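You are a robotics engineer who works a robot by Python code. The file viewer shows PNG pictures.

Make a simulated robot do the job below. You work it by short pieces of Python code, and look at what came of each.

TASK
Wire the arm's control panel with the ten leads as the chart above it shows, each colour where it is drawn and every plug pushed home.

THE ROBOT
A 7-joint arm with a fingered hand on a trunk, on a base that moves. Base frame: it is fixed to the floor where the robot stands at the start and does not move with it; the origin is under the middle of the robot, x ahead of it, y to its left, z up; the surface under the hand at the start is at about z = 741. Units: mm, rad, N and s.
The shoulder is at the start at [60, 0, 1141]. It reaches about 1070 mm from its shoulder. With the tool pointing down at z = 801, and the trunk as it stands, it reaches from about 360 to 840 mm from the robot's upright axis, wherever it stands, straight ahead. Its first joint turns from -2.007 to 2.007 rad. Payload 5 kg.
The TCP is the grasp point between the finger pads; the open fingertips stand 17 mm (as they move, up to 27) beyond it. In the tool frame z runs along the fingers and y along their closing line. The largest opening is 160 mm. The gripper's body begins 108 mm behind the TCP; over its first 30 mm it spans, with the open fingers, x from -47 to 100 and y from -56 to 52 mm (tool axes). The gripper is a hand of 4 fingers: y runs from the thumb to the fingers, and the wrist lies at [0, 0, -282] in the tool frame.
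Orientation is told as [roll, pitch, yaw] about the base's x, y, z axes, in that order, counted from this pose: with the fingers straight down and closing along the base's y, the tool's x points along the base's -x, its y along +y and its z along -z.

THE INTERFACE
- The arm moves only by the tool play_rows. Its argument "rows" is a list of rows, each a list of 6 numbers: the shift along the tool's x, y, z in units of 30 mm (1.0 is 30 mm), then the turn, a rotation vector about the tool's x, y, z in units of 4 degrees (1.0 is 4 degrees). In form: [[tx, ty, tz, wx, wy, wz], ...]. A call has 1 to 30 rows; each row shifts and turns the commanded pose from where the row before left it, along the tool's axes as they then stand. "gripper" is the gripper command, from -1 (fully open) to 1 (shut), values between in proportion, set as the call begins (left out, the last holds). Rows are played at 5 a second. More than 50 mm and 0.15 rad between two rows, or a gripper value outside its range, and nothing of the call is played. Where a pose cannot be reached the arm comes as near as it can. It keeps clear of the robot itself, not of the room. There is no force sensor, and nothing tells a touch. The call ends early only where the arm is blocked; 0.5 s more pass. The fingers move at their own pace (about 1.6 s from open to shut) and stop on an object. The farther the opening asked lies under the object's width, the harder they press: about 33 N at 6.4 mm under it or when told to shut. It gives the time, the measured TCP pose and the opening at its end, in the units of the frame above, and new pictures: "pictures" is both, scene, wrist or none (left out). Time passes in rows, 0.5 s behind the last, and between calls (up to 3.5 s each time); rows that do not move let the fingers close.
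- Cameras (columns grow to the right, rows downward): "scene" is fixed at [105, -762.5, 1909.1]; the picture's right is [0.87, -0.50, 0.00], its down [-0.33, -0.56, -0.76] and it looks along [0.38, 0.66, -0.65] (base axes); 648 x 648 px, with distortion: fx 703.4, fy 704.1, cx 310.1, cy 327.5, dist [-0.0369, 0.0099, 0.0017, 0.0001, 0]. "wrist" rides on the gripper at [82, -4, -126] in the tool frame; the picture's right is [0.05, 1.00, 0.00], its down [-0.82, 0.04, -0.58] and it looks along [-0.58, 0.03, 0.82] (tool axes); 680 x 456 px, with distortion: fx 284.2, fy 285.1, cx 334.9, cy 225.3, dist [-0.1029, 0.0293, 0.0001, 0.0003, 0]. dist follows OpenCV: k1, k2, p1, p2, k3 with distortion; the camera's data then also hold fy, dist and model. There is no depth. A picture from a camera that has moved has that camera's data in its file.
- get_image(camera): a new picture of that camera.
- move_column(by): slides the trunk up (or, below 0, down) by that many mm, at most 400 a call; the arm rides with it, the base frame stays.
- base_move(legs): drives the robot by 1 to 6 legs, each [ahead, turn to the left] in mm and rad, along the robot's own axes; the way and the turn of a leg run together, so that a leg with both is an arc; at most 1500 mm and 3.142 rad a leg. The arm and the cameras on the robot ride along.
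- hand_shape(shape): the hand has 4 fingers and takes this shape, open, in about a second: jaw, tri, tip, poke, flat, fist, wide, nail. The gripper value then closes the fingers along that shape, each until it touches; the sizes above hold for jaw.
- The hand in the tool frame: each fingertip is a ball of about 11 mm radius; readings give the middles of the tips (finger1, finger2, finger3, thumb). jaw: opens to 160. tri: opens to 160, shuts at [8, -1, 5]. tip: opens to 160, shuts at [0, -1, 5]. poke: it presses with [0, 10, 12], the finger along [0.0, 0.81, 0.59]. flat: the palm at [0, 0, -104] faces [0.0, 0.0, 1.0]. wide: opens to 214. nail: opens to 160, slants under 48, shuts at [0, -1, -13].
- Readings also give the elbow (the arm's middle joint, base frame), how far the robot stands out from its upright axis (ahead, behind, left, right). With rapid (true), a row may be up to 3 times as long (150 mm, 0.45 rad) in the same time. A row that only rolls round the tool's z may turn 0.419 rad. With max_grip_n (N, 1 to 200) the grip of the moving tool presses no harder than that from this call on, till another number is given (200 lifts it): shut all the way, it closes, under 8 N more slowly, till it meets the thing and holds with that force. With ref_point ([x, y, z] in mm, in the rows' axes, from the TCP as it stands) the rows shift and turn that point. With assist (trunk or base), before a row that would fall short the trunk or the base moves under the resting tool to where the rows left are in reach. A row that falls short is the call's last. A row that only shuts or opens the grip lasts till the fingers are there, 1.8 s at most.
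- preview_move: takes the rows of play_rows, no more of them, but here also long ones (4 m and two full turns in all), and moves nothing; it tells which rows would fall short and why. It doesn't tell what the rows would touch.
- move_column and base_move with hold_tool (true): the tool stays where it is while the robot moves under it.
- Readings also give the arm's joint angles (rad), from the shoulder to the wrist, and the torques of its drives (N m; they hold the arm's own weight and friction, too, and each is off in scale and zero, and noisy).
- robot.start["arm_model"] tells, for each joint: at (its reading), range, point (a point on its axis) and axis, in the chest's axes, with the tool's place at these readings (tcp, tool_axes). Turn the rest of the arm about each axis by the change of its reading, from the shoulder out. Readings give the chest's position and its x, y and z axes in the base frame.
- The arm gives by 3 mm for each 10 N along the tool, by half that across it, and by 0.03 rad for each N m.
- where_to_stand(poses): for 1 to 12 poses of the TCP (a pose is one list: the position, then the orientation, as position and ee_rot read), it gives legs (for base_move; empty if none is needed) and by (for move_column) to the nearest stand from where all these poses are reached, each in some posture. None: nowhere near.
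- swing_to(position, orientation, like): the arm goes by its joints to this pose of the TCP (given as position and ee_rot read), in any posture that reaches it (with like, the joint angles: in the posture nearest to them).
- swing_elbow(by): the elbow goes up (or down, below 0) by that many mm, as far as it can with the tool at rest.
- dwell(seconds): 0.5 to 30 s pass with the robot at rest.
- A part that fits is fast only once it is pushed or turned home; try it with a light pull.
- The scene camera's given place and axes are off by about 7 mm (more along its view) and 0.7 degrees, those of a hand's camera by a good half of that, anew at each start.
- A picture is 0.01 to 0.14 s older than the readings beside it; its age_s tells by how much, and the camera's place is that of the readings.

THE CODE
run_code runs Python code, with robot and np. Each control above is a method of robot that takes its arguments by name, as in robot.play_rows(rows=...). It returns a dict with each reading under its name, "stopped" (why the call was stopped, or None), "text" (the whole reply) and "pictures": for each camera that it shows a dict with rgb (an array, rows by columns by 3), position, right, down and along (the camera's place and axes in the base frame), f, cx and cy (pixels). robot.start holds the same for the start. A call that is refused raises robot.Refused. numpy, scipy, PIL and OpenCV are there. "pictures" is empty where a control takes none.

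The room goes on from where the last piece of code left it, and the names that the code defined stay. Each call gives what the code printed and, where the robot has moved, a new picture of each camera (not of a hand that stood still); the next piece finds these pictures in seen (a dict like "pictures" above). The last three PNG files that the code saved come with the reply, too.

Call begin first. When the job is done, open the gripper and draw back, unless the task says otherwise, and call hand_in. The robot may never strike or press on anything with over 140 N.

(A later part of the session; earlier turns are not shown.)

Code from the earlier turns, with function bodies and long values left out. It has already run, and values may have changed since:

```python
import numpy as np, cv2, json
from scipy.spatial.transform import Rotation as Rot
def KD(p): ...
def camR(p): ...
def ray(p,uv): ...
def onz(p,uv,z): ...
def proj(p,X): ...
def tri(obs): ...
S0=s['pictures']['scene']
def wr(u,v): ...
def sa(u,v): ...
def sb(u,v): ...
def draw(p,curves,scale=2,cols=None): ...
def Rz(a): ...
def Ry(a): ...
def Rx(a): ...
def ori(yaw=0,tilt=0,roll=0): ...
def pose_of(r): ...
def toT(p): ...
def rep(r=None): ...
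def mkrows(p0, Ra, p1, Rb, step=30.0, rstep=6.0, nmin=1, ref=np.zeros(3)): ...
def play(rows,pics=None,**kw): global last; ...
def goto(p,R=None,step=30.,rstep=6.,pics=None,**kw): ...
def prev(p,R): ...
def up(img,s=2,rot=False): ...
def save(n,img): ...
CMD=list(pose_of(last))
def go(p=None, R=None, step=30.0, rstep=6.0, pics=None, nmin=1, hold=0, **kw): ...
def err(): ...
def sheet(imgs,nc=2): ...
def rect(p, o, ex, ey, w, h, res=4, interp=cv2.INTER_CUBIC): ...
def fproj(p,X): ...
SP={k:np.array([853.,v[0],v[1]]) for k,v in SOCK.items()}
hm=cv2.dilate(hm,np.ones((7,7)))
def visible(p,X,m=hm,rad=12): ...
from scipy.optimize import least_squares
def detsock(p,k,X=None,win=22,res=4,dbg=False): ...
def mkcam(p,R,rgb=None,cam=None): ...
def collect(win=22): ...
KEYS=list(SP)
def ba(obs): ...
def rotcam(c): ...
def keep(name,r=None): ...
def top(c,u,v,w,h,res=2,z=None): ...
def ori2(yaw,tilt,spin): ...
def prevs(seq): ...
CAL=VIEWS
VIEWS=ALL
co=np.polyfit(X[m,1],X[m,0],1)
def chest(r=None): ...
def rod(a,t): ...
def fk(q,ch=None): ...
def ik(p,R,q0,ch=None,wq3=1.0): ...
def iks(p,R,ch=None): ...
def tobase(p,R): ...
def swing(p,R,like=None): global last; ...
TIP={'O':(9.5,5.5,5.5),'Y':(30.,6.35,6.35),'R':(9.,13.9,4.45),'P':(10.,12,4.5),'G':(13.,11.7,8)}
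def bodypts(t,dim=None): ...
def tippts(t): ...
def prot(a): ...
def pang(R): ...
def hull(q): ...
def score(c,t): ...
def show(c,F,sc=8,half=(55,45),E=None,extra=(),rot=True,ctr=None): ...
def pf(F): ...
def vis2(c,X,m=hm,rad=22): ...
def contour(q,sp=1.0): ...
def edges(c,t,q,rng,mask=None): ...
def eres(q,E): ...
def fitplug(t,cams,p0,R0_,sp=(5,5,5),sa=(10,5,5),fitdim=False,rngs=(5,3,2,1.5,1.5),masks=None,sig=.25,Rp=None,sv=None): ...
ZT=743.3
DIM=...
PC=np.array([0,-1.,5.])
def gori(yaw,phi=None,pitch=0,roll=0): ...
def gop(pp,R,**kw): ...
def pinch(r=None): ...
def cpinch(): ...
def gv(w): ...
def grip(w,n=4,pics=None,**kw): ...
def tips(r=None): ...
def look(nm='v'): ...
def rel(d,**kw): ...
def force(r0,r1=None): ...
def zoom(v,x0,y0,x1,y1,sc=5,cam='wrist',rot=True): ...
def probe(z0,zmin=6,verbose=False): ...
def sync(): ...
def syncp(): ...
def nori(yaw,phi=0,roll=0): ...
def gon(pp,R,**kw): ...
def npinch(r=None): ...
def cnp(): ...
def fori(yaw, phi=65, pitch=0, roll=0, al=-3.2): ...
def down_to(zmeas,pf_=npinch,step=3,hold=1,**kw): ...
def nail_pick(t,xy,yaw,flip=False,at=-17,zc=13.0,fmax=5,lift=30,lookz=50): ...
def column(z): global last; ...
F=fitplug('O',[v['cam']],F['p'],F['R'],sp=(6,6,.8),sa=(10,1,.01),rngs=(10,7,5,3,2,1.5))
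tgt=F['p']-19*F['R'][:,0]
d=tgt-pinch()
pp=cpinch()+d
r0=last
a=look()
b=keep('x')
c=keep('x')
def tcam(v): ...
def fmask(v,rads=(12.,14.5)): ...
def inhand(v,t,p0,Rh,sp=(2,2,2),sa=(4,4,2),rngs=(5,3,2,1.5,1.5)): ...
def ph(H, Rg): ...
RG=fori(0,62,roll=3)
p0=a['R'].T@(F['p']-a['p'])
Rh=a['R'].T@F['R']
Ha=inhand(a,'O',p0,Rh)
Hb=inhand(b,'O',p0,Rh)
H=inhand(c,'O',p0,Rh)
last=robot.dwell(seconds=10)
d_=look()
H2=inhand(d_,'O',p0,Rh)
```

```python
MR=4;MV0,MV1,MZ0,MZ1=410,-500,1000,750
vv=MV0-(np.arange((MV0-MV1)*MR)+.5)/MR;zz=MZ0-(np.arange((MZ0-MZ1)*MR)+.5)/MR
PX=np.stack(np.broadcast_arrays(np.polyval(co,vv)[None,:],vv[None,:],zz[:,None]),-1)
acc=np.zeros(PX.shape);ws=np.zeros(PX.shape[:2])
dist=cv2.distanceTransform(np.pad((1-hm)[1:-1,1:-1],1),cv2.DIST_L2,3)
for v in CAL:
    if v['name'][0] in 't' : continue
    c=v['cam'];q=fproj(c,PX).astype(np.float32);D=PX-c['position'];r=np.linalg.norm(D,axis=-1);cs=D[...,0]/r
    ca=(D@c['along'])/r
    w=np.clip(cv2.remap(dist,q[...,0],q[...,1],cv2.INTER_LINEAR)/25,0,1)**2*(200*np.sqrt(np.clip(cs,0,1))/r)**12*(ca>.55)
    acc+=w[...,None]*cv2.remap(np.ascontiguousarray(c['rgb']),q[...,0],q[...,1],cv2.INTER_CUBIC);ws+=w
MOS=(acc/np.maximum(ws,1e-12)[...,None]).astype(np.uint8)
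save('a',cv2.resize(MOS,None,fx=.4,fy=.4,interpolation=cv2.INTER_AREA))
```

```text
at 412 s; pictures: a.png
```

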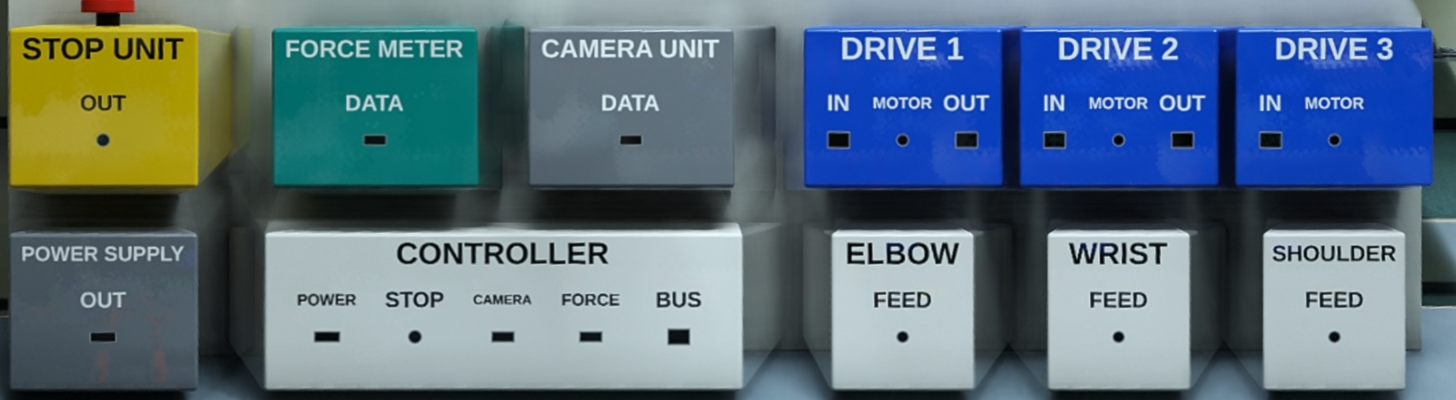

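```python
MG=cv2.cvtColor(MOS,cv2.COLOR_RGB2GRAY).astype(np.float32)
LM=[]
def addlm(v,z,w,h,tag):
    i=int(round((MZ0-z)*MR));j=int(round((MV0-v)*MR));a=int(w*MR/2);b=int(h*MR/2)
    v=MV0-j/MR;z=MZ0-i/MR
    LM.append(dict(X=np.array([np.polyval(co,v),v,z]),T=cv2.GaussianBlur(MG,(0,0),1.0)[i-b:i+b,j-a:j+a].copy(),w=2*a/MR,h=2*b/MR,tag=tag))
for k in KEYS:
    addlm(SP[k][1],SP[k][2]+23.3,32 if 'IN' not in k else 22,17,k+'l');addlm(SP[k][1],SP[k][2],22,17,k)
for x0,x1,y in [(22,184,48),(285,463,48),(541,720,48),(840,965,48),(1057,1180,48),(1274,1394,48),(21,185,253),(396,609,253),(846,960,253),(1069,1168,253),(1272,1397,253)]:
    n=int(round((x1-x0)/1.6/34));w=(x1-x0)/1.6/n
    for i in range(n): addlm(MV0-x0/1.6-w*(i+.5),MZ0-y/1.6,w+2,19,'t')
def locate(v,win=5,verbose=True,thr=.8,p0=None,R0_=None,sp=.9,sa=.17):
    p0=v['p'] if p0 is None else p0;R0_=v['R'] if R0_ is None else R0_
    p,R=p0,R0_;g=cv2.cvtColor(np.ascontiguousarray(v['wrist']['rgb']),cv2.COLOR_RGB2GRAY).astype(np.float32)
    for it,wn in enumerate((win,2)):
        c=mkcam(p,R,g);Xs=[];us=[];tags=[]
        for L in LM:
            D=L['X']-c['position'];r=np.linalg.norm(D)
            if r>420 or D[0]/r<.42 or D@c['along']/r<.6: continue
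            q=fproj(c,L['X']+np.array([[0,a*L['w']/2,b*L['h']/2] for a in(-1,1) for b in (-1,1)]))
            if (q<1).any() or (q[:,0]>678).any() or (q[:,1]>454).any(): continue
            im=rect(c,L['X'],[0,-1,0],[0,0,-1],L['w']+2*wn,L['h']+2*wn,MR)
            M=cv2.matchTemplate(im,L['T'],cv2.TM_CCOEFF_NORMED);i,j=np.unravel_index(M.argmax(),M.shape)
            if M[i,j]<(thr if L['tag'] not in SP else .9) or i in (0,M.shape[0]-1) or j in (0,M.shape[1]-1): continue
            di=.5*(M[i-1,j]-M[i+1,j])/(M[i-1,j]-2*M[i,j]+M[i+1,j]);dj=.5*(M[i,j-1]-M[i,j+1])/(M[i,j-1]-2*M[i,j]+M[i,j+1])
            P=L['X']+[0,-((j+dj)/MR-wn),-((i+di)/MR-wn)]
            Xs.append(L['X']);us.append(fproj(c,P));tags.append(L['tag'])
        if len(Xs)<2:
            print('locate: too few marks');v['lp'],v['lR']=p0,R0_;v['ln']=0;return p0,R0_
        Xs=np.array(Xs);us=np.array(us)
        def mod(x): return p0+x[:3]*sp,Rot.from_rotvec(np.radians(x[3:]*sa)).as_matrix()@R0_
        def f(x):
            r=(fproj(mkcam(*mod(x)),Xs)-us).ravel()/.12
            return np.r_[np.sign(r)*2*np.sqrt(np.log1p((r/2)**2)) if it else np.sign(r)*4*np.sqrt(np.log1p((r/4)**2)),x]
        x0=least_squares(lambda x:np.r_[(fproj(mkcam(*mod(x)),Xs)-us).ravel()/.3,x],np.zeros(6),loss='soft_l1').x
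        o=least_squares(f,x0);p,R=mod(o.x)
    res=fproj(mkcam(p,R),Xs)-us;cov=np.linalg.inv(o.jac.T@o.jac)
    v['lp'],v['lR'],v['ln']=p,R,len(Xs);v['cam']=mkcam(p,R,v['wrist']['rgb'])
    if verbose: print('loc n',len(Xs),'res %.2f/%.2f'%(np.median(np.abs(res)),np.abs(res).max()),'dp',p-v['p'],'dR',o.x[3:]*sa,'sd',np.sqrt(np.diag(cov))[:3]*sp)
    return p,R
def tipof(H): return H['p']+TIP[H['t']][0]*H['R'][:,0]
def plugpose(k,H,gap,roll=0,dv=0,dz=0):
    Rp=prot([0,0,roll]);R=Rp@H['R'].T
    return SP[k]+[-gap,dv,dz]-R@tipof(H),R
H=dict(H2); H['R']=RG.T@prot([-1.2,0,0]); H['p']=RG.T@np.array([17.3,-2.72,-5.45])+PC
syncp();rel([0,0,50],step=10)
p1,R1=plugpose('SHO',H,30)
seq=[([600,-400,850],fori(-58,62)),(p1+[-40,0,25],R1),(p1,R1)]
prevs(seq)
for p,R in seq: go(p,R,step=20,rstep=4);print(*err(),last['joint angles'],last['opening'])
v=look();locate(v)
H3=inhand(v,'O',H['p'],H['R']);ph(H3,RG)
```

```text
7 every row is in reach
fingertips at the last pose, as now bent (base frame): [[941.0, -273.0, 822.0], [911.0, -185.0, 794.0], [914.0, -278.0, 770.0], [901.0, -157.0, 796.0]]
[2.31 1.33 0.2 ] [-0.04  0.3  -0.17] [0.428, 0.646, 0.017, 2.075, 1.147, -0.918, 1.396] 4.2
[ 3.8   0.37 -0.01] [ 0.17  0.13 -0.11] [1.232, 1.141, 0.768, 1.463, -1.595, -0.237, 2.318] 3.1
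[0.96 1.08 1.89] [ 0.25  0.13 -0.07] [1.124, 1.215, 0.716, 1.316, -1.686, -0.25, 2.442] 0.0
loc n 7 res 0.04/0.15 dp [ 0.75  0.29 -1.09] dR [-0.06 -0.1  -0.04] sd [0.13 0.06 0.12]
in hand: front [17.3  -2.72 -5.45] ang [-1.2 -0.   0. ] n 0 0 mad 9.00 sd [2. 2. 2. 4. 4. 2.]
at 422 s; pictures: scene, wrist
```

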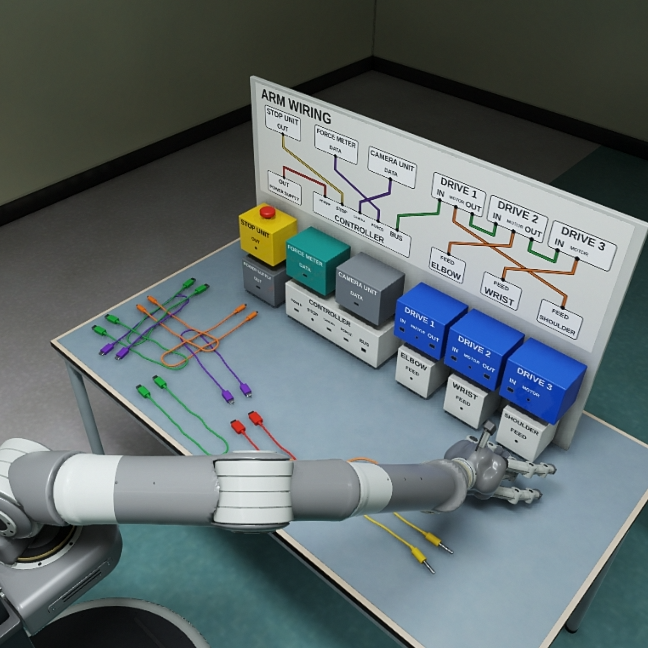

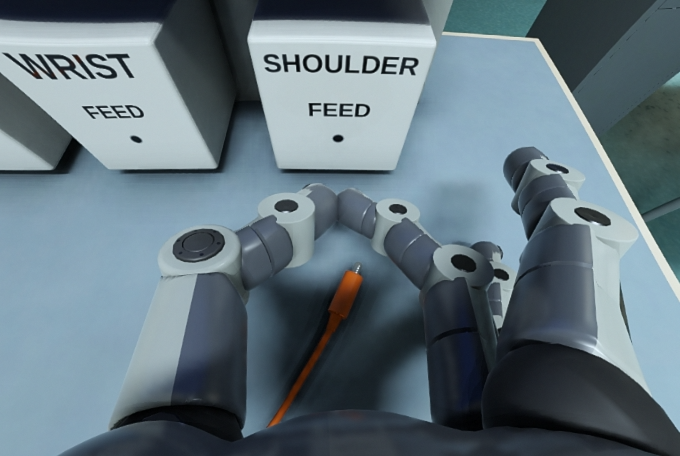

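```python
rel([-60,0,120],gripper=gv(100),max_grip_n=200)
go([620,-330,1050],fori(0,35));v=look();print(last['joint angles'])
save('a',top(v['cam'],640,-250,760,520,1.6))
```

```text
[0.862, 0.586, 0.152, 1.674, -1.63, -0.571, 3.002]
at 426 s; pictures: scene, wrist, a.png
```

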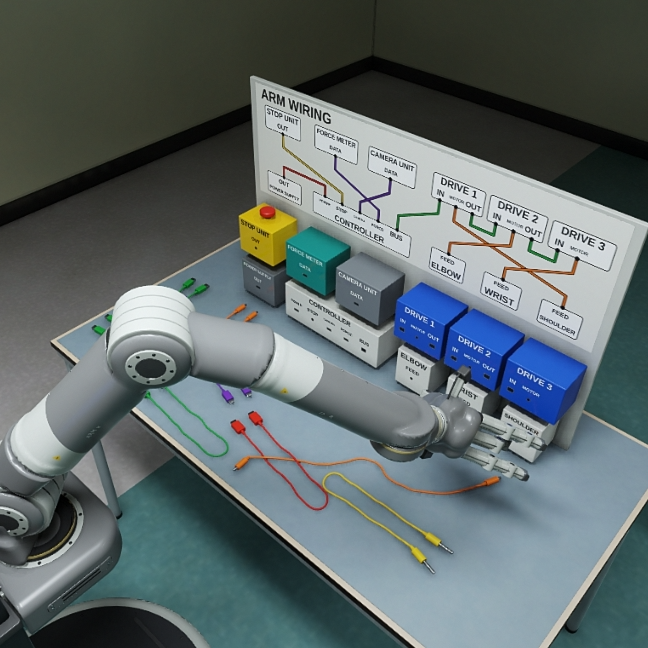

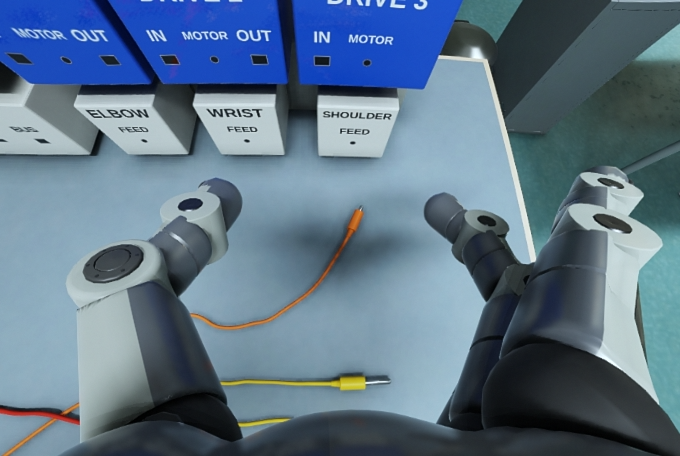

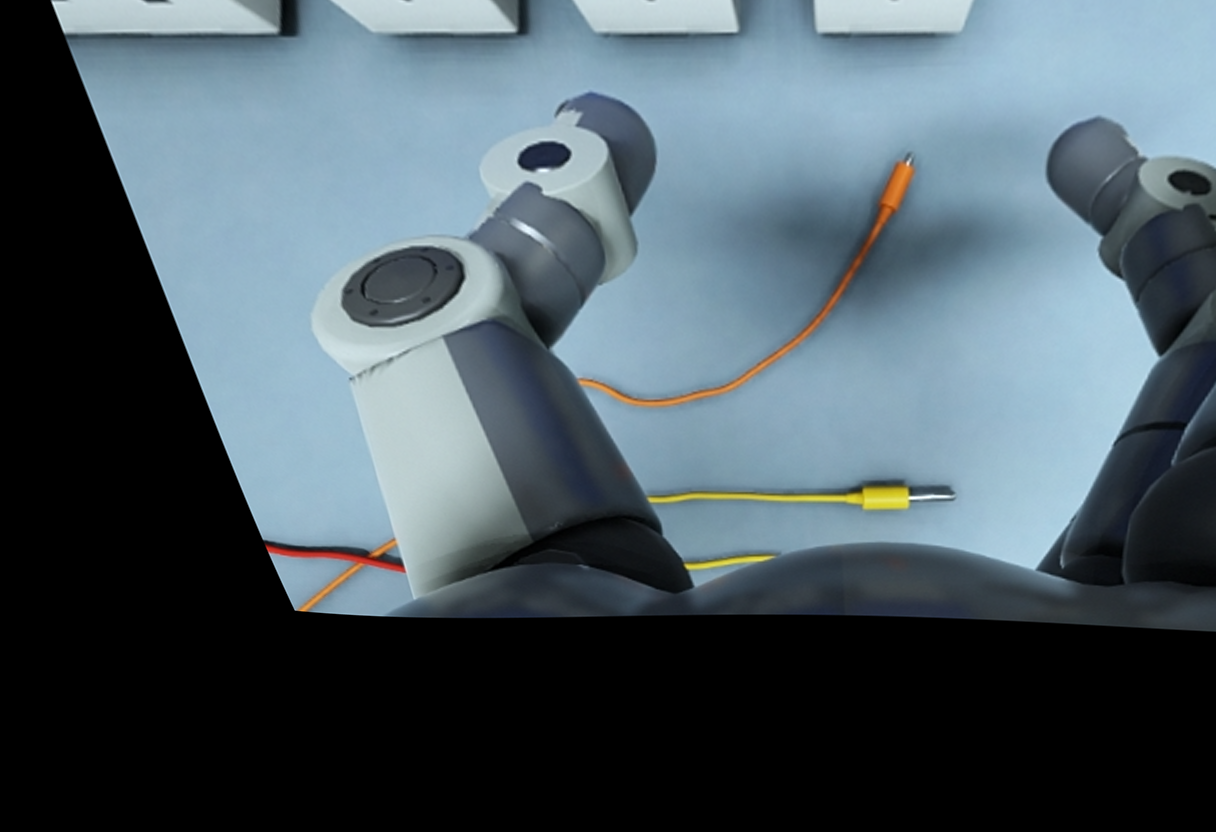

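```python
print(last['text'])
S1=toT(seen['scene'])
save('a',up(S1['rgb'][380:648,0:260],4))
pre=[v for v in VIEWS if v['name']=='pre']
print(tri([(pre[0]['cam'],(183,216)),(pre[1]['cam'],(183,216))])[0], pre[0]['r']['chest position'])
print(onz(pre[0]['cam'],[(183,216),(147,203),(147,235)],700),onz(S1,[(122,545),(85,470),(60,610)],900))
```

```text
clock: 425.9
position: [795.6, -173.7, 958.6]
ee_rot: [-0.006, 0.941, -2.892]
opening: 98.6
shape: tip
fingertips: [[30.5, 122.6, -13.7], [0.3, 59.6, 5.8], [-30.0, 123.2, -12.7], [-0.4, -62.3, 3.9]]
joint angles: [0.862, 0.586, 0.152, 1.674, -1.63, -0.571, 3.002]
joint torques: [-1.49, -19.98, 3.18, -10.15, 0.51, -0.24, -0.12]
elbow: [267.0, -106.8, 1342.8]
joints allow a turn about the tool's z of: [0.0, -6.283]
trunk travel left (down, up): [-649.0, 341.0]
robot x, y, heading: [-2.9, 1.6, 0.302]
stands out: [735.0, 302.0, 345.0, 540.0]
chest position: [-0.3, 0.5, 1040.7]
chest axes: [[0.9552, 0.296, 0.0], [-0.296, 0.9552, 0.0001], [0.0001, -0.0001, 1.0]]
[455.33 -41.71 793.28] [-0.6, -0.3, 841.9]
[[176.69  87.84 700.  ]
 [232.26 117.83 700.  ]
 [ 48.4  216.7  700.  ]] [[ 132.23 -103.07  900.  ]
 [ 175.4    71.32  900.  ]
 [   1.67 -127.69  900.  ]]
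at 426 s; pictures: a.png
```

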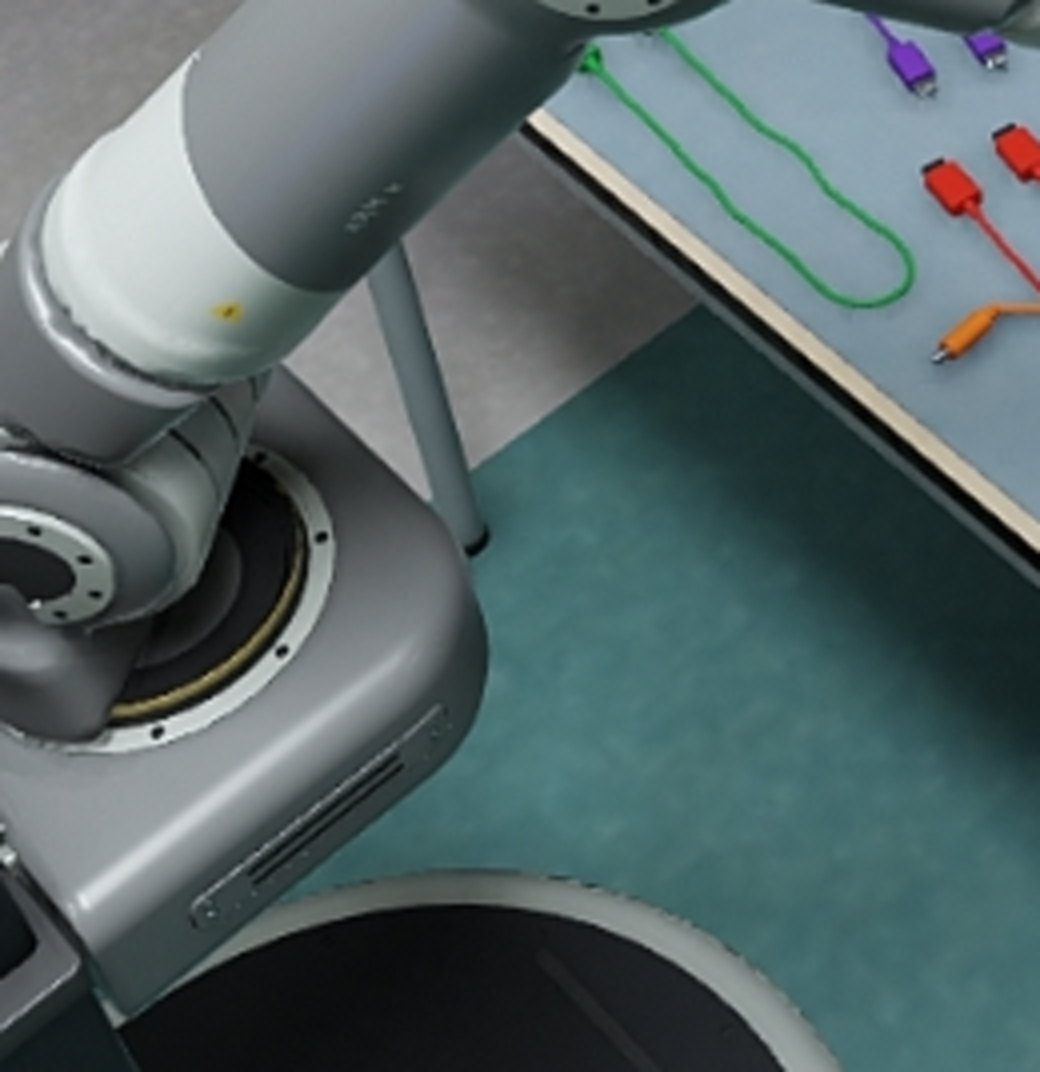

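```python
def go(p=None,R=None,step=30.,rstep=6.,pics=None,nmin=1,hold=0,**kw):
    p=CMD[0] if p is None else np.array(p,float)
    R=CMD[1] if R is None else R
    r=play(mkrows(CMD[0],CMD[1],p,R,step,rstep,nmin)+[[0.]*6]*hold,pics,**kw)
    CMD[0],CMD[1]=p.copy(),R.copy()
    e=err()
    if r['stopped'] or np.linalg.norm(e[0])>9 or np.linalg.norm(e[1])>4:
        sync();raise RuntimeError('move fell short %s %s %s | %s'%(e[0],e[1],r['joint angles'],r['text'][:200]))
    return r
def best_q(p,R,branch=None,ch=None):
    qs=[q for q in iks(p,R,ch) if abs(q[2])<.3 and (branch is None or q[5]*branch>0)]
    qs.sort(key=lambda q:-min(2.86-abs(q[4]),3.0-abs(q[6]),1.0)+.02*np.abs(q-last['joint angles']).sum())
    return qs
def swingb(p,R,branch=None):
    qs=best_q(p,R,branch)
    if not qs: raise RuntimeError('no posture')
    swing(p,R,qs[0]);print('swing',last['joint angles'],*err())
sync();rel([-150,0,60])
last=robot.base_move(legs=[[100,0]]);sync();print(last['robot x, y, heading'],last['chest position']);rep()
last=robot.hand_shape(shape='nail');grip(24,3)
swingb(np.array([720,-436,960.]),nori(-10),1)
```

```text
[98.7, 31.4, 0.302] [94.8, 29.3, 1040.3]
t=429 p [ 664.3  -393.77 1020.2 ] yaw 178.0 tilt -53.9 roll -0.2 open 98.6 stop None q [0.993, 0.283, 0.037, 1.969, -1.593, -0.824, 3.009]
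swing [0.686, 0.845, 0.023, 0.894, -0.531, 1.679, -2.559] [-0.01 -1.61 -0.1 ] [-0.3  -0.06 -0.01]
at 442 s; pictures: scene, wrist
```

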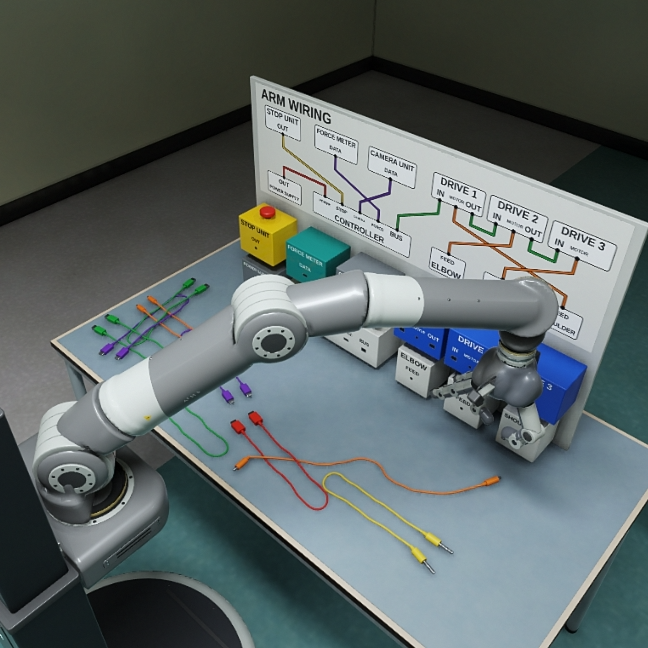

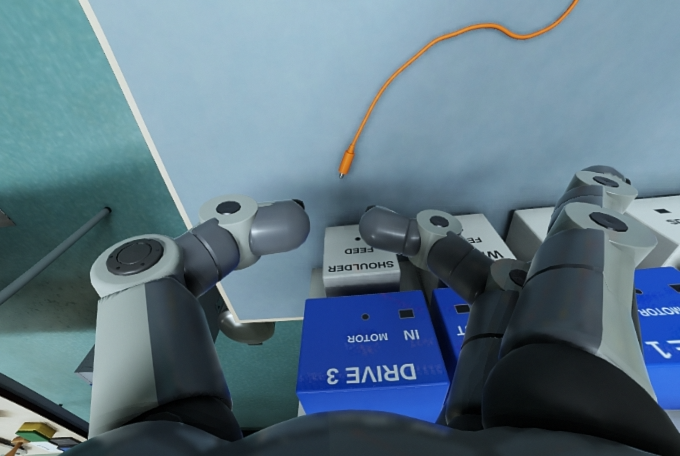

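```python
def find(v,t,xy,yaw,sp=(6,6,.8),sa=(10,1,.01),z=None,show_=True):
    F=fitplug(t,[v['cam']],np.r_[xy[:2],ZT+DIM[t][2]/2 if z is None else z],prot([yaw,0,0]),sp=sp,sa=sa,rngs=(10,7,5,3,2,1.5))
    if show_: pf(F)
    return F
def nail_pick(t,xy,yaw,flip=False,at=-17,zc=12.0,fmax=5,lift=30,lookz=50,ty=None,roll=0):
    a=np.radians(yaw);c=np.array(xy[:2])+at*np.array([np.cos(a),np.sin(a)])
    ty0=yaw+(180 if flip else 0) if ty is None else ty
    gon([c[0],c[1],ZT+lookz],nori(ty0),pics='wrist',hold=2,gripper=gv(DIM[t][1]+12),max_grip_n=200);v=keep('pre')
    F=find(v,t,xy,yaw)
    im0=show(v['cam'],F,4,E=F['E'][0])
    if F['inl']<60: save('a',im0);raise RuntimeError('poor fit')
    tgt=F['p']+at*F['R'][:,0];d=tgt-npinch();d[2]=0
    pp=cnp()+d;pp[2]=cnp()[2]-(npinch()[2]-ZT)+24;gon(pp,nori(pang(F['R'])[0]+(180 if flip else 0) if ty is None else ty,roll=roll),step=10,hold=1);r0=last
    down_to(zc,step=2.5,pics='wrist');a=keep('x');print('down %.1f'%(npinch()[2]-ZT),force(r0))
    grip(None,10,max_grip_n=fmax);print('shut',last['opening'])
    syncp();rel([0,0,lift],step=5,pics='both',hold=1);c=keep('x');print('up',last['opening']);syncp()
    save('a',np.hstack([im0]+[zoom(w,280,180,390,270,4) for w in (a,c)]))
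    if last['opening']<2: raise RuntimeError('empty')
    return F
def edge_u(v,vc,span=50):
    im=top(v['cam'],412,vc,span,50,6,z=ZT).astype(float)
    pr=np.median(im,1);u=412+25-(np.arange(len(pr))+.5)/6
    f=pr[:,0]-pr[:,2];g=np.gradient(f);i=np.argmax(g[:200]);j=i+18+np.argmin(np.gradient(pr.sum(1))[i+18:i+90])
    return u[i],u[j]
v=look();locate(v)
F=find(v,'O',(795,-443),-25)
F=nail_pick('O',F['p'],pang(F['R'])[0],ty=-12)
gon([620,-330,ZT+70],nori(-60),step=20);gon([440,-300,ZT+45],nori(-95),step=20);gon([420,-440,ZT+28],nori(-95),step=15,pics='both',hold=1);a=keep('x');print(*err(),last['joint angles'],last['opening'],edge_u(a,-370))
save('b',top(a['cam'],440,-400,200,140,5,z=ZT))
```

```text
loc n 9 res 0.03/0.15 dp [ 0.7   1.07 -1.05] dR [0.07 0.04 0.07] sd [0.37 0.34 0.17]
O p [ 795.55 -435.45  749.13] ang [-24.14  -0.07  -0.  ] dim [27.9 12.  12.   0.7] n 58 58 mad 0.11 sd [0.41 0.22 0.78 0.79 0.99 0.01]
O p [ 796.22 -436.21  748.91] ang [-24.08   0.03  -0.  ] dim [27.9 12.  12.   0.7] n 115 114 mad 0.16 sd [0.29 0.1  0.47 0.28 0.91 0.01]
down 12.4 [ 0.99 -0.8  -1.37]
shut 4.0
up 4.0
[-2.62  1.25 -0.7 ] [-0.06 -0.05  0.08] [0.831, 0.616, -0.271, 1.927, 0.077, 0.733, -1.361] 4.0 (np.float64(416.0833333333333), np.float64(405.4166666666667))
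at 459 s; pictures: scene, wrist, a.png, b.png
```

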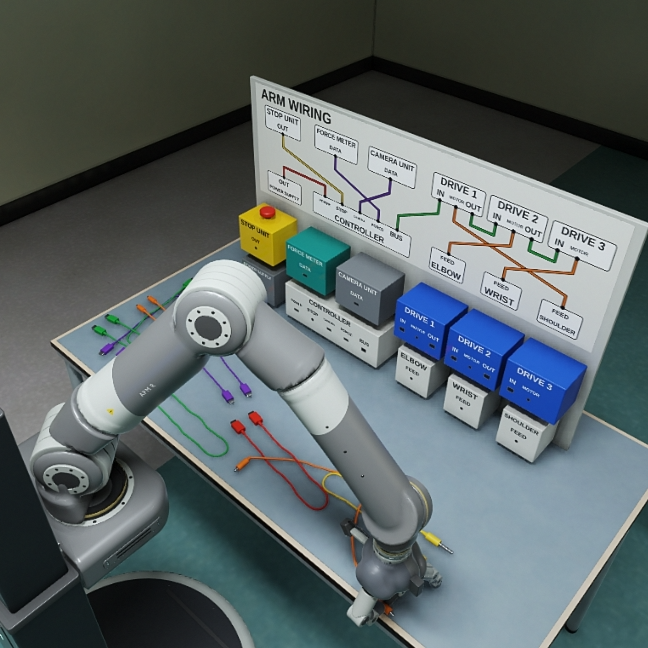

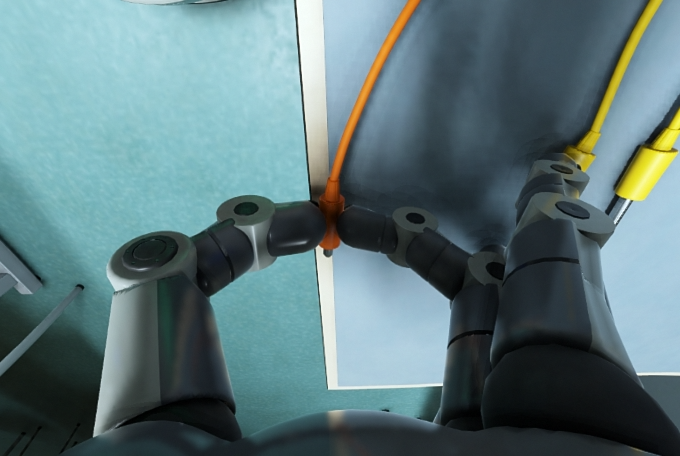

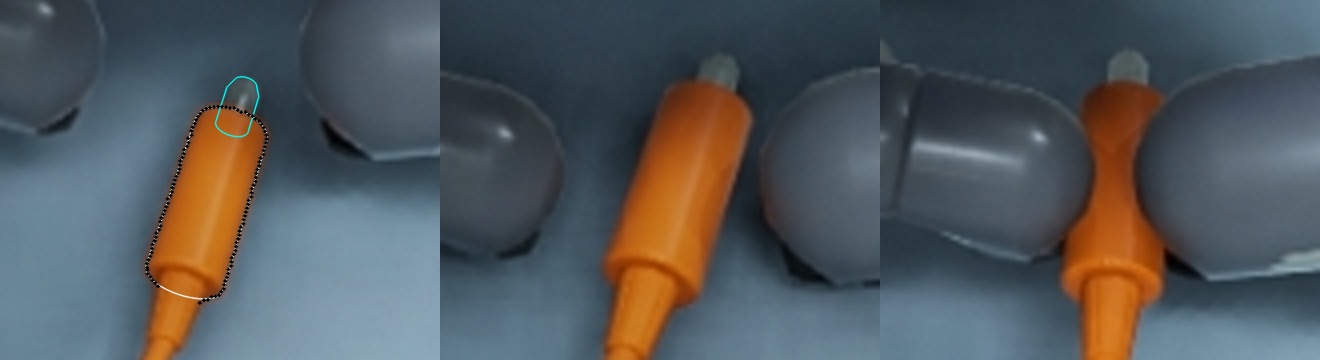

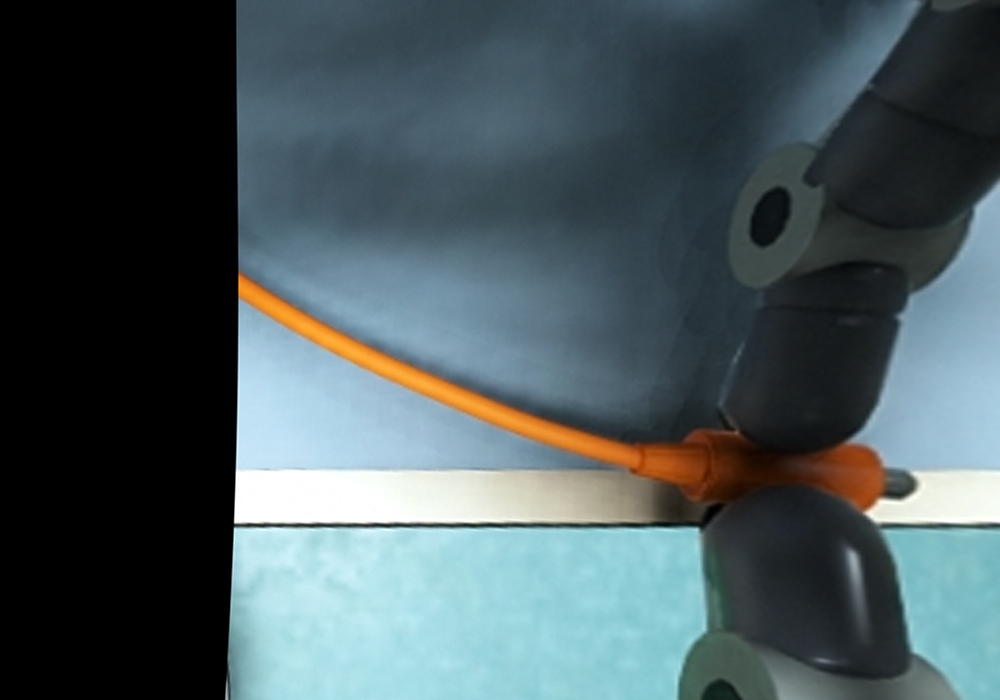

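```python
UE=405.6
def nail_place(xy,ty,t,z=13.5,lift=45):
    syncp()
    gon([xy[0],xy[1],ZT+28],nori(ty),step=12,hold=1)
    d=np.r_[xy[0],xy[1],ZT+z]-npinch();rel(d,step=3,hold=1)
    grip(DIM[t][1]+8,5,max_grip_n=200);rel([0,0,lift],step=8,hold=1,pics='both');syncp();return keep('x')
v=nail_place((UE+18,-485),-108,'O')
F=find(v,'O',(UE+13,-501),-110)
def to_flip(F,phi=62,at=-20,roll=0,w=None):
    global last
    rel([0,0,900-CMD[0][2]]);last=robot.hand_shape(shape='tip');grip(w or DIM[F['t']][1]+20,3)
    y=pang(F['R'])[0];c=F['p']+at*F['R'][:,0];R=fori(y,phi,roll=roll)
    swingb(np.r_[c[:2],900.],R,-1)
    gop(np.r_[c[:2],ZT+60],R,pics='both',hold=2);v=keep('pre')
    return v,find(v,F['t'],F['p'],y)
v,F=to_flip(F,roll=8)
print(edge_u(v,F['p'][1]-60),tips()-[0,0,ZT])
```

```text
O p [ 417.19 -499.81  748.65] ang [-107.99   -0.05   -0.  ] dim [27.9 12.  12.   0.7] n 109 109 mad 0.18 sd [0.12 0.3  0.51 0.27 0.93 0.01]
swing [0.576, 0.464, -0.075, 2.229, 1.824, -1.126, 1.496] [-0.19  0.28 -0.3 ] [-0.21 -0.13  0.37]
O p [ 417.37 -499.05  748.97] ang [-108.2    -0.24    0.  ] dim [27.9 12.  12.   0.7] n 99 98 mad 0.05 sd [0.12 0.32 0.6  0.31 0.96 0.01]
(np.float64(417.5833333333333), np.float64(406.25)) [[ 304.46 -432.17   81.26]
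 [ 398.   -471.18   56.57]
 [ 322.24 -410.07   27.5 ]
 [ 448.96 -488.61   63.68]]
at 479 s; pictures: scene, wrist
```

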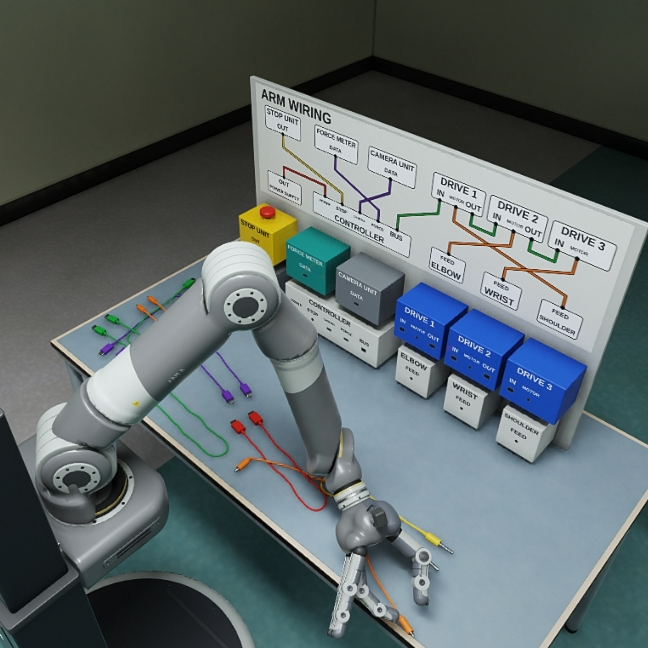

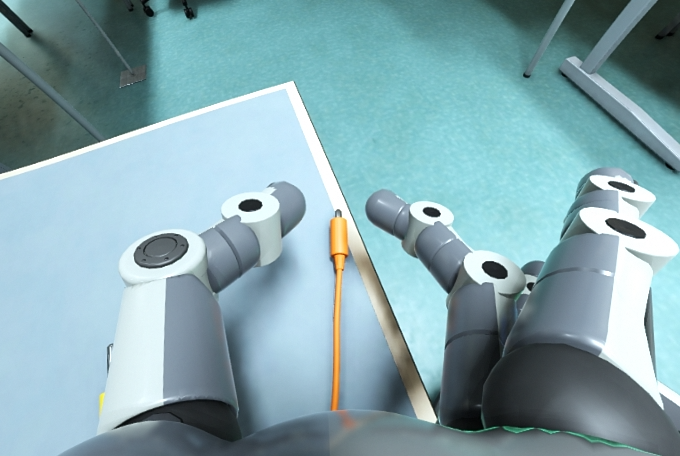

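```python
ue=edge_u(v,F['p'][1]-60)[1];y=pang(F['R'])[0]
tgt=F['p']-20*F['R'][:,0];tgt=tgt-F['R'][:,1]*(tgt[0]-ue-5.5)/F['R'][0,1];print(tgt)
d=tgt-pinch();d[2]=0;pp=cpinch()+d;pp[2]=cpinch()[2]-(pinch()[2]-ZT)+24
RG=fori(0,62,roll=13)
gop(pp,Rz(y-3)@RG,step=10,hold=2,gripper=gv(42));r0=last
down_to(10,pinch,pics='wrist');print(force(r0),tips()[:,2]-ZT)
down_to(7.0,pinch,pics='wrist');a=keep('x');print(force(r0),tips()[:,2]-ZT)
grip(22,4,pics='wrist');a2=keep('x');print(force(r0),tips()[:,2]-ZT)
grip(None,8,pics='wrist',max_grip_n=5);b=keep('x');print(last['opening'],last['fingertips'],pinch()[2]-ZT,force(r0))
rel([0,0,30],step=4,pics='both',hold=2);c=keep('x');print(last['opening'],last['fingertips'],pinch()[2]-ZT,force(r0))
save('a',sheet([zoom(w,250,150,420,270,4,rot=False) for w in (a,a2,b,c)]))
H=inhand(c,'O',RG.T@np.array([19,-1,-2.])+PC,RG.T,rngs=(8,5,3,2,1.5,1.5));ph(H,RG)
```

```text
[ 411.75 -476.15  749.05]
[ 0.83 -0.5  -0.49] [ 19.97   2.48 -32.59  16.73]
[ 0.41  0.03 -0.36] [ 16.77  -0.72 -35.79  13.53]
[ 0.5  -0.58 -0.85] [ 16.81   0.9  -35.47  10.6 ]
6.8 [[30.1, 110.3, -4.3], [-0.3, 11.7, 7.2], [-30.1, 110.2, -3.9], [-0.1, -19.8, 5.1]] 6.64337740128542 [ 0.79 -0.93  1.12]
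6.1 [[30.1, 110.3, -4.3], [-0.3, 11.7, 7.2], [-30.1, 110.2, -3.9], [-0.3, -19.1, 4.2]] 36.341127392148906 [-0.39  1.72  2.11]
in hand: front [15.76  1.5  -3.24] ang [-1.96 -1.99  0.09] n 63 63 mad 0.07 sd [0.55 0.11 0.61 0.4  1.81 1.98]
at 489 s; pictures: scene, wrist, a.png
```

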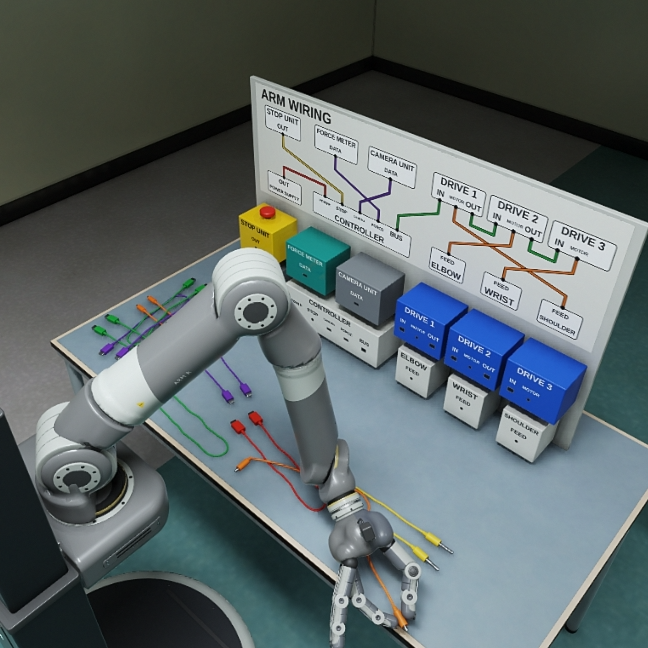

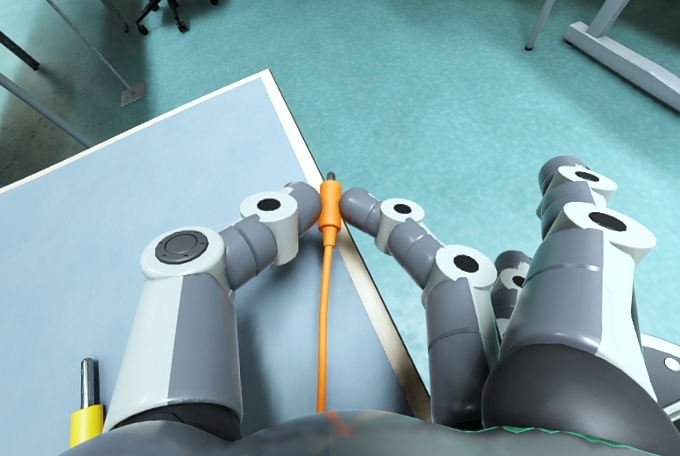

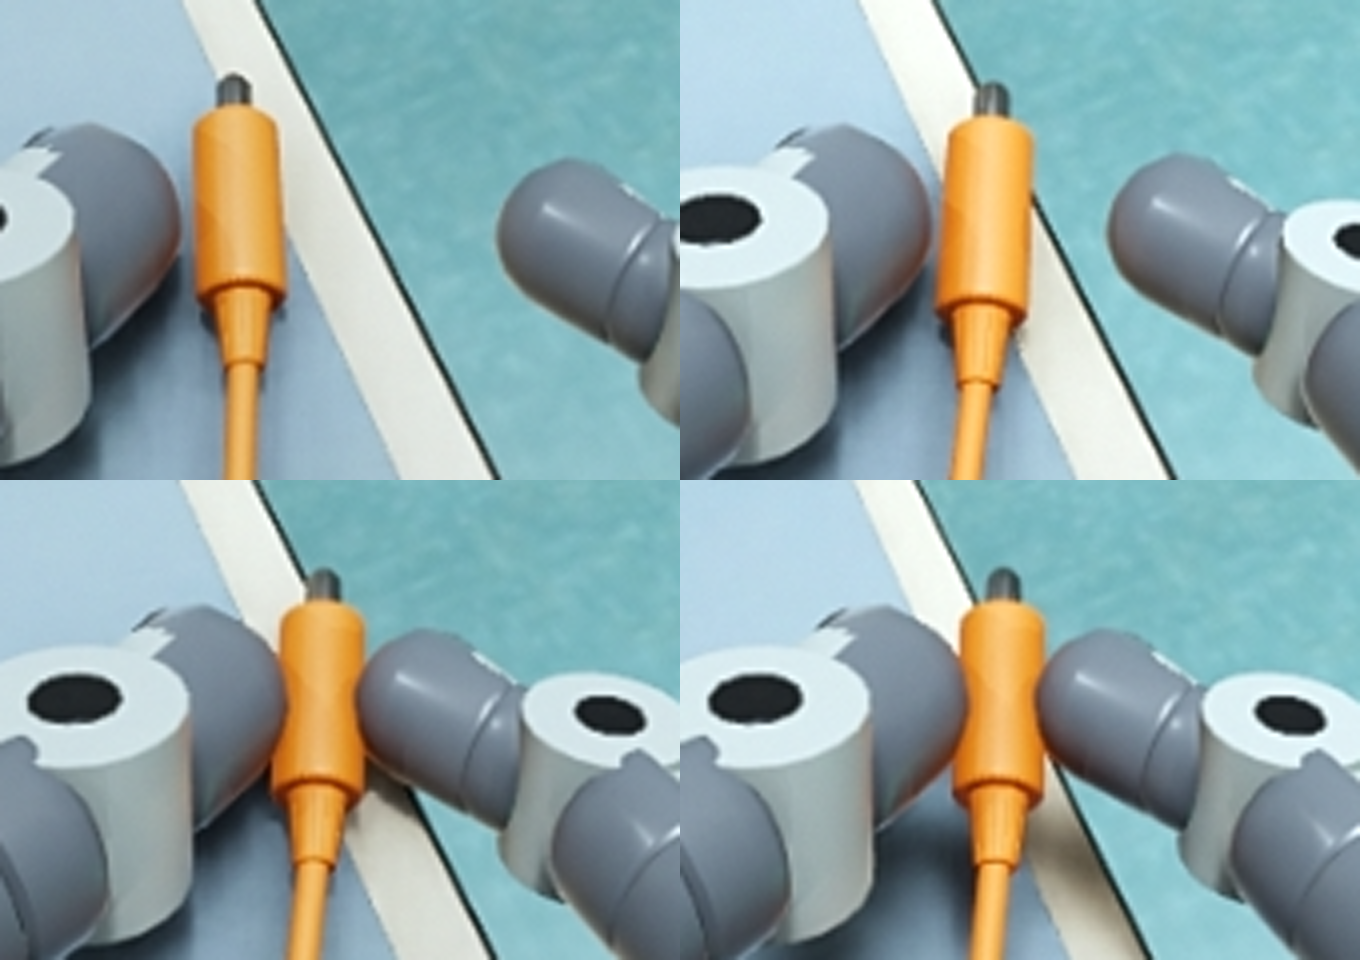

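```python
RG=fori(0,62)
def chk(H,v=None,rngs=(4,3,2,1.5),sp=(1.5,1.5,1.5),sa=(4,3,2)):
    v=v or look();H2=inhand(v,H['t'],H['p'],H['R'],sp=sp,sa=sa,rngs=rngs);ph(H2,RG)
    if H2['inl']<25: raise RuntimeError('plug lost?')
    return H2
syncp();rel([0,0,50],step=10);grip(None,5,max_grip_n=12);H=chk(H);print(last['opening'],last['fingertips'])
H['R']=RG.T@prot([pang(RG@H['R'])[0],pang(RG@H['R'])[1],0])
p1,R1=plugpose('SHO',H,30)
print(best_q(p1,R1,-1))
seq=[([600,-420,860],fori(-55,62)),(p1+[-60,0,40],R1),(p1,R1)]
prevs(seq)
for p,R in seq:
    go(p,R,step=15,rstep=4);print(*err(),last['joint angles'],last['opening']);H1=chk(H)
v=VIEWS[-1];locate(v)
save('a',show(tcam(v),H1,6,E=H1['E'][0],rot=False))
```

```text
in hand: front [15.79  0.8  -3.5 ] ang [ -0.43  -0.07 -13.05] n 62 60 mad 0.11 sd [0.51 0.13 0.54 0.37 1.78 1.97]
6.1 [[30.2, 97.7, 2.3], [-0.3, 11.7, 7.2], [-30.0, 100.2, 3.1], [0.5, -18.3, 4.3]]
[array([ 0.81,  0.94,  0.  ,  1.63, -0.88, -0.85,  2.34])]
7 every row is in reach
fingertips at the last pose, as now bent (base frame): [[943.0, -265.0, 824.0], [912.0, -184.0, 793.0], [917.0, -275.0, 771.0], [902.0, -156.0, 794.0]]
[0.91 2.97 1.8 ] [-0.08  0.02 -0.07] [0.609, 0.511, 0.009, 2.34, 0.789, -0.967, 1.63] 5.6
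in hand: front [15.98  0.8  -4.08] ang [1.78 0.31 0.35] n 64 63 mad 0.15 sd [0.48 0.11 0.55 0.33 1.83 1.98]
[2.22 0.67 0.13] [-0.03 -0.03 -0.15] [1.084, 0.806, 0.25, 1.812, -1.019, -0.752, 2.22] 7.1
in hand: front [14.9   1.13 -3.11] ang [ 1.76 -1.    0.06] n 63 61 mad 0.08 sd [0.48 0.11 0.53 0.3  1.71 1.98]
[2.52 0.96 2.33] [ 0.02 -0.03 -0.05] [0.998, 0.951, 0.257, 1.644, -0.986, -0.686, 2.183] 7.1
in hand: front [15.15  1.04 -3.24] ang [1.6  0.03 0.08] n 62 61 mad 0.05 sd [0.47 0.1  0.53 0.3  1.73 1.98]
loc n 7 res 0.04/0.21 dp [-1.61  0.29  0.17] dR [-0.06 -0.09  0.04] sd [0.12 0.07 0.12]
at 501 s; pictures: scene, wrist, a.png
```

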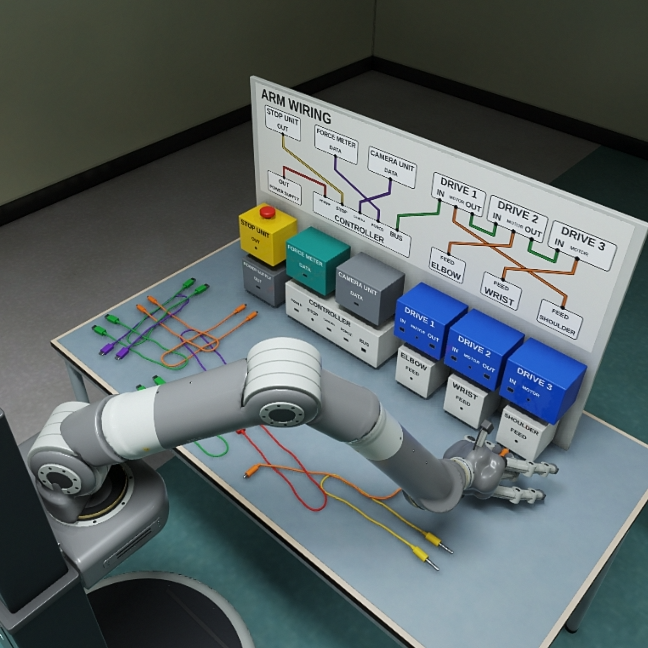

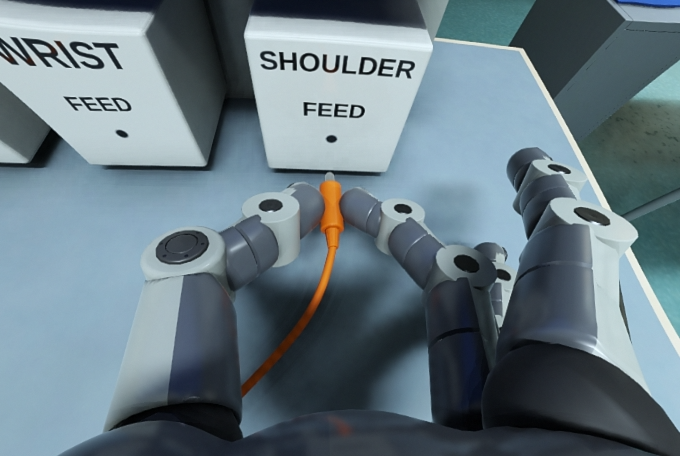

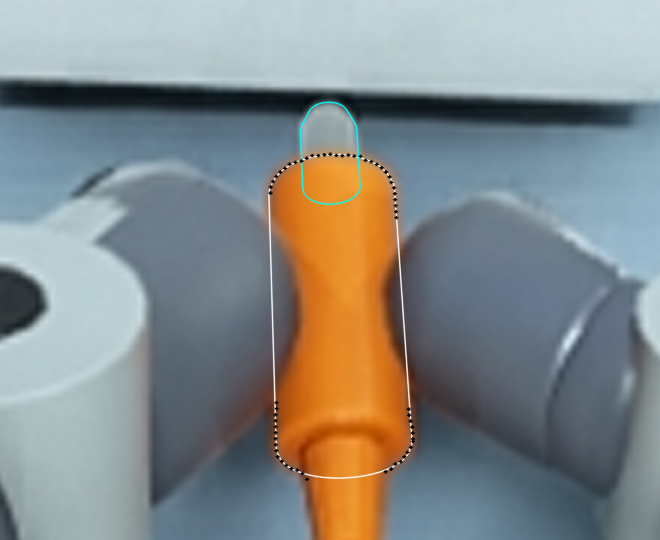

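```python
SC=toT(S0)
def calscene(SC,imgs):
    for wn in (16,6,3):
        Xs=[];us=[]
        for L in LM:
            best=[]
            for g in imgs:
                c=dict(SC,rgb=g)
                im=rect(c,L['X'],[0,-1,0],[0,0,-1],L['w']+2*wn,L['h']+2*wn,MR)
                i=int(round((MZ0-L['X'][2])*MR));j=int(round((MV0-L['X'][1])*MR));b,a=np.array(L['T'].shape)//2
                M=cv2.matchTemplate(im,MGB[i-b:i+b,j-a:j+a],cv2.TM_CCOEFF_NORMED);i,j=np.unravel_index(M.argmax(),M.shape)
                if M[i,j]<.8 or i in (0,M.shape[0]-1) or j in (0,M.shape[1]-1): continue
                di=.5*(M[i-1,j]-M[i+1,j])/(M[i-1,j]-2*M[i,j]+M[i+1,j]);dj=.5*(M[i,j-1]-M[i,j+1])/(M[i,j-1]-2*M[i,j]+M[i,j+1])
                best.append(fproj(c,L['X']+[0,-((j+dj)/MR-wn),-((i+di)/MR-wn)]))
            if best: Xs.append(L['X']);us.append(np.median(best,0))
        Xs=np.array(Xs);us=np.array(us);S_=toT(S0)
        def mod(x):
            M=Rot.from_rotvec(np.radians(x[3:]*.7)).as_matrix()@camR(S_)
            return dict(S_,position=S_['position']+x[:3]*8,right=M[:,0],down=M[:,1],along=M[:,2])
        o=least_squares(lambda x:np.r_[(fproj(mod(x),Xs)-us).ravel()/.1,x],np.zeros(6),loss='soft_l1');SC=mod(o.x)
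        r=fproj(SC,Xs)-us;print(len(Xs),np.median(np.abs(r)),np.abs(r).max(),o.x)
    return SC
MGB=cv2.GaussianBlur(MG,(0,0),5)
SC=calscene(SC,[cv2.cvtColor(np.ascontiguousarray(S0['rgb']),cv2.COLOR_RGB2GRAY).astype(np.float32)])
def scam(v):
    if 'scam' not in v: v['scam']=dict(SC,rgb=v['scene']['rgb'])
    return v['scam']
def both(v,H,sp=(1.5,1.5,1.5),sa=(3,3,1),smask=None):
    p,R=v['lp'],v['lR'];P0=p+R@H['p'];Rp=R@H['R']
    F=fitplug(H['t'],[v['cam'],scam(v)],P0,Rp,sp=sp,sa=sa,rngs=(2,1.5,1.5),masks=[fmask(v),smask],Rp=Rp)
    return F,dict(F,p=R.T@(F['p']-p),R=R.T@F['R'])
Fw,H2=both(v,H1);ph(H2,RG);print([len(e) for e in Fw['E']])
save('a',np.hstack([show(scam(v),dict(H1,p=v['lp']+v['lR']@H1['p'],R=v['lR']@H1['R']),20,(16,14),rot=False),show(scam(v),Fw,20,(16,14),E=Fw['E'][1],rot=False)]))
save('b',top(SC,640,0,1360,560,1))
```

```text
32 0.04599600565066453 5.159775661383492 [ 0.37 -0.17 -0.38  0.14 -0.39 -0.58]
68 0.04645891844847938 0.22287425547568773 [ 0.16  0.02 -0.44  0.09 -0.47 -0.66]
68 0.0461410627614498 0.2253425465418104 [ 0.16  0.03 -0.44  0.09 -0.47 -0.66]
in hand: front [15.01  1.06 -3.07] ang [ 1.6  -0.02  0.08] n 87 79 mad 0.13 sd [0.36 0.1  0.42 0.29 1.51 1.  ]
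[63, 24]
at 501 s; pictures: a.png, b.png
```

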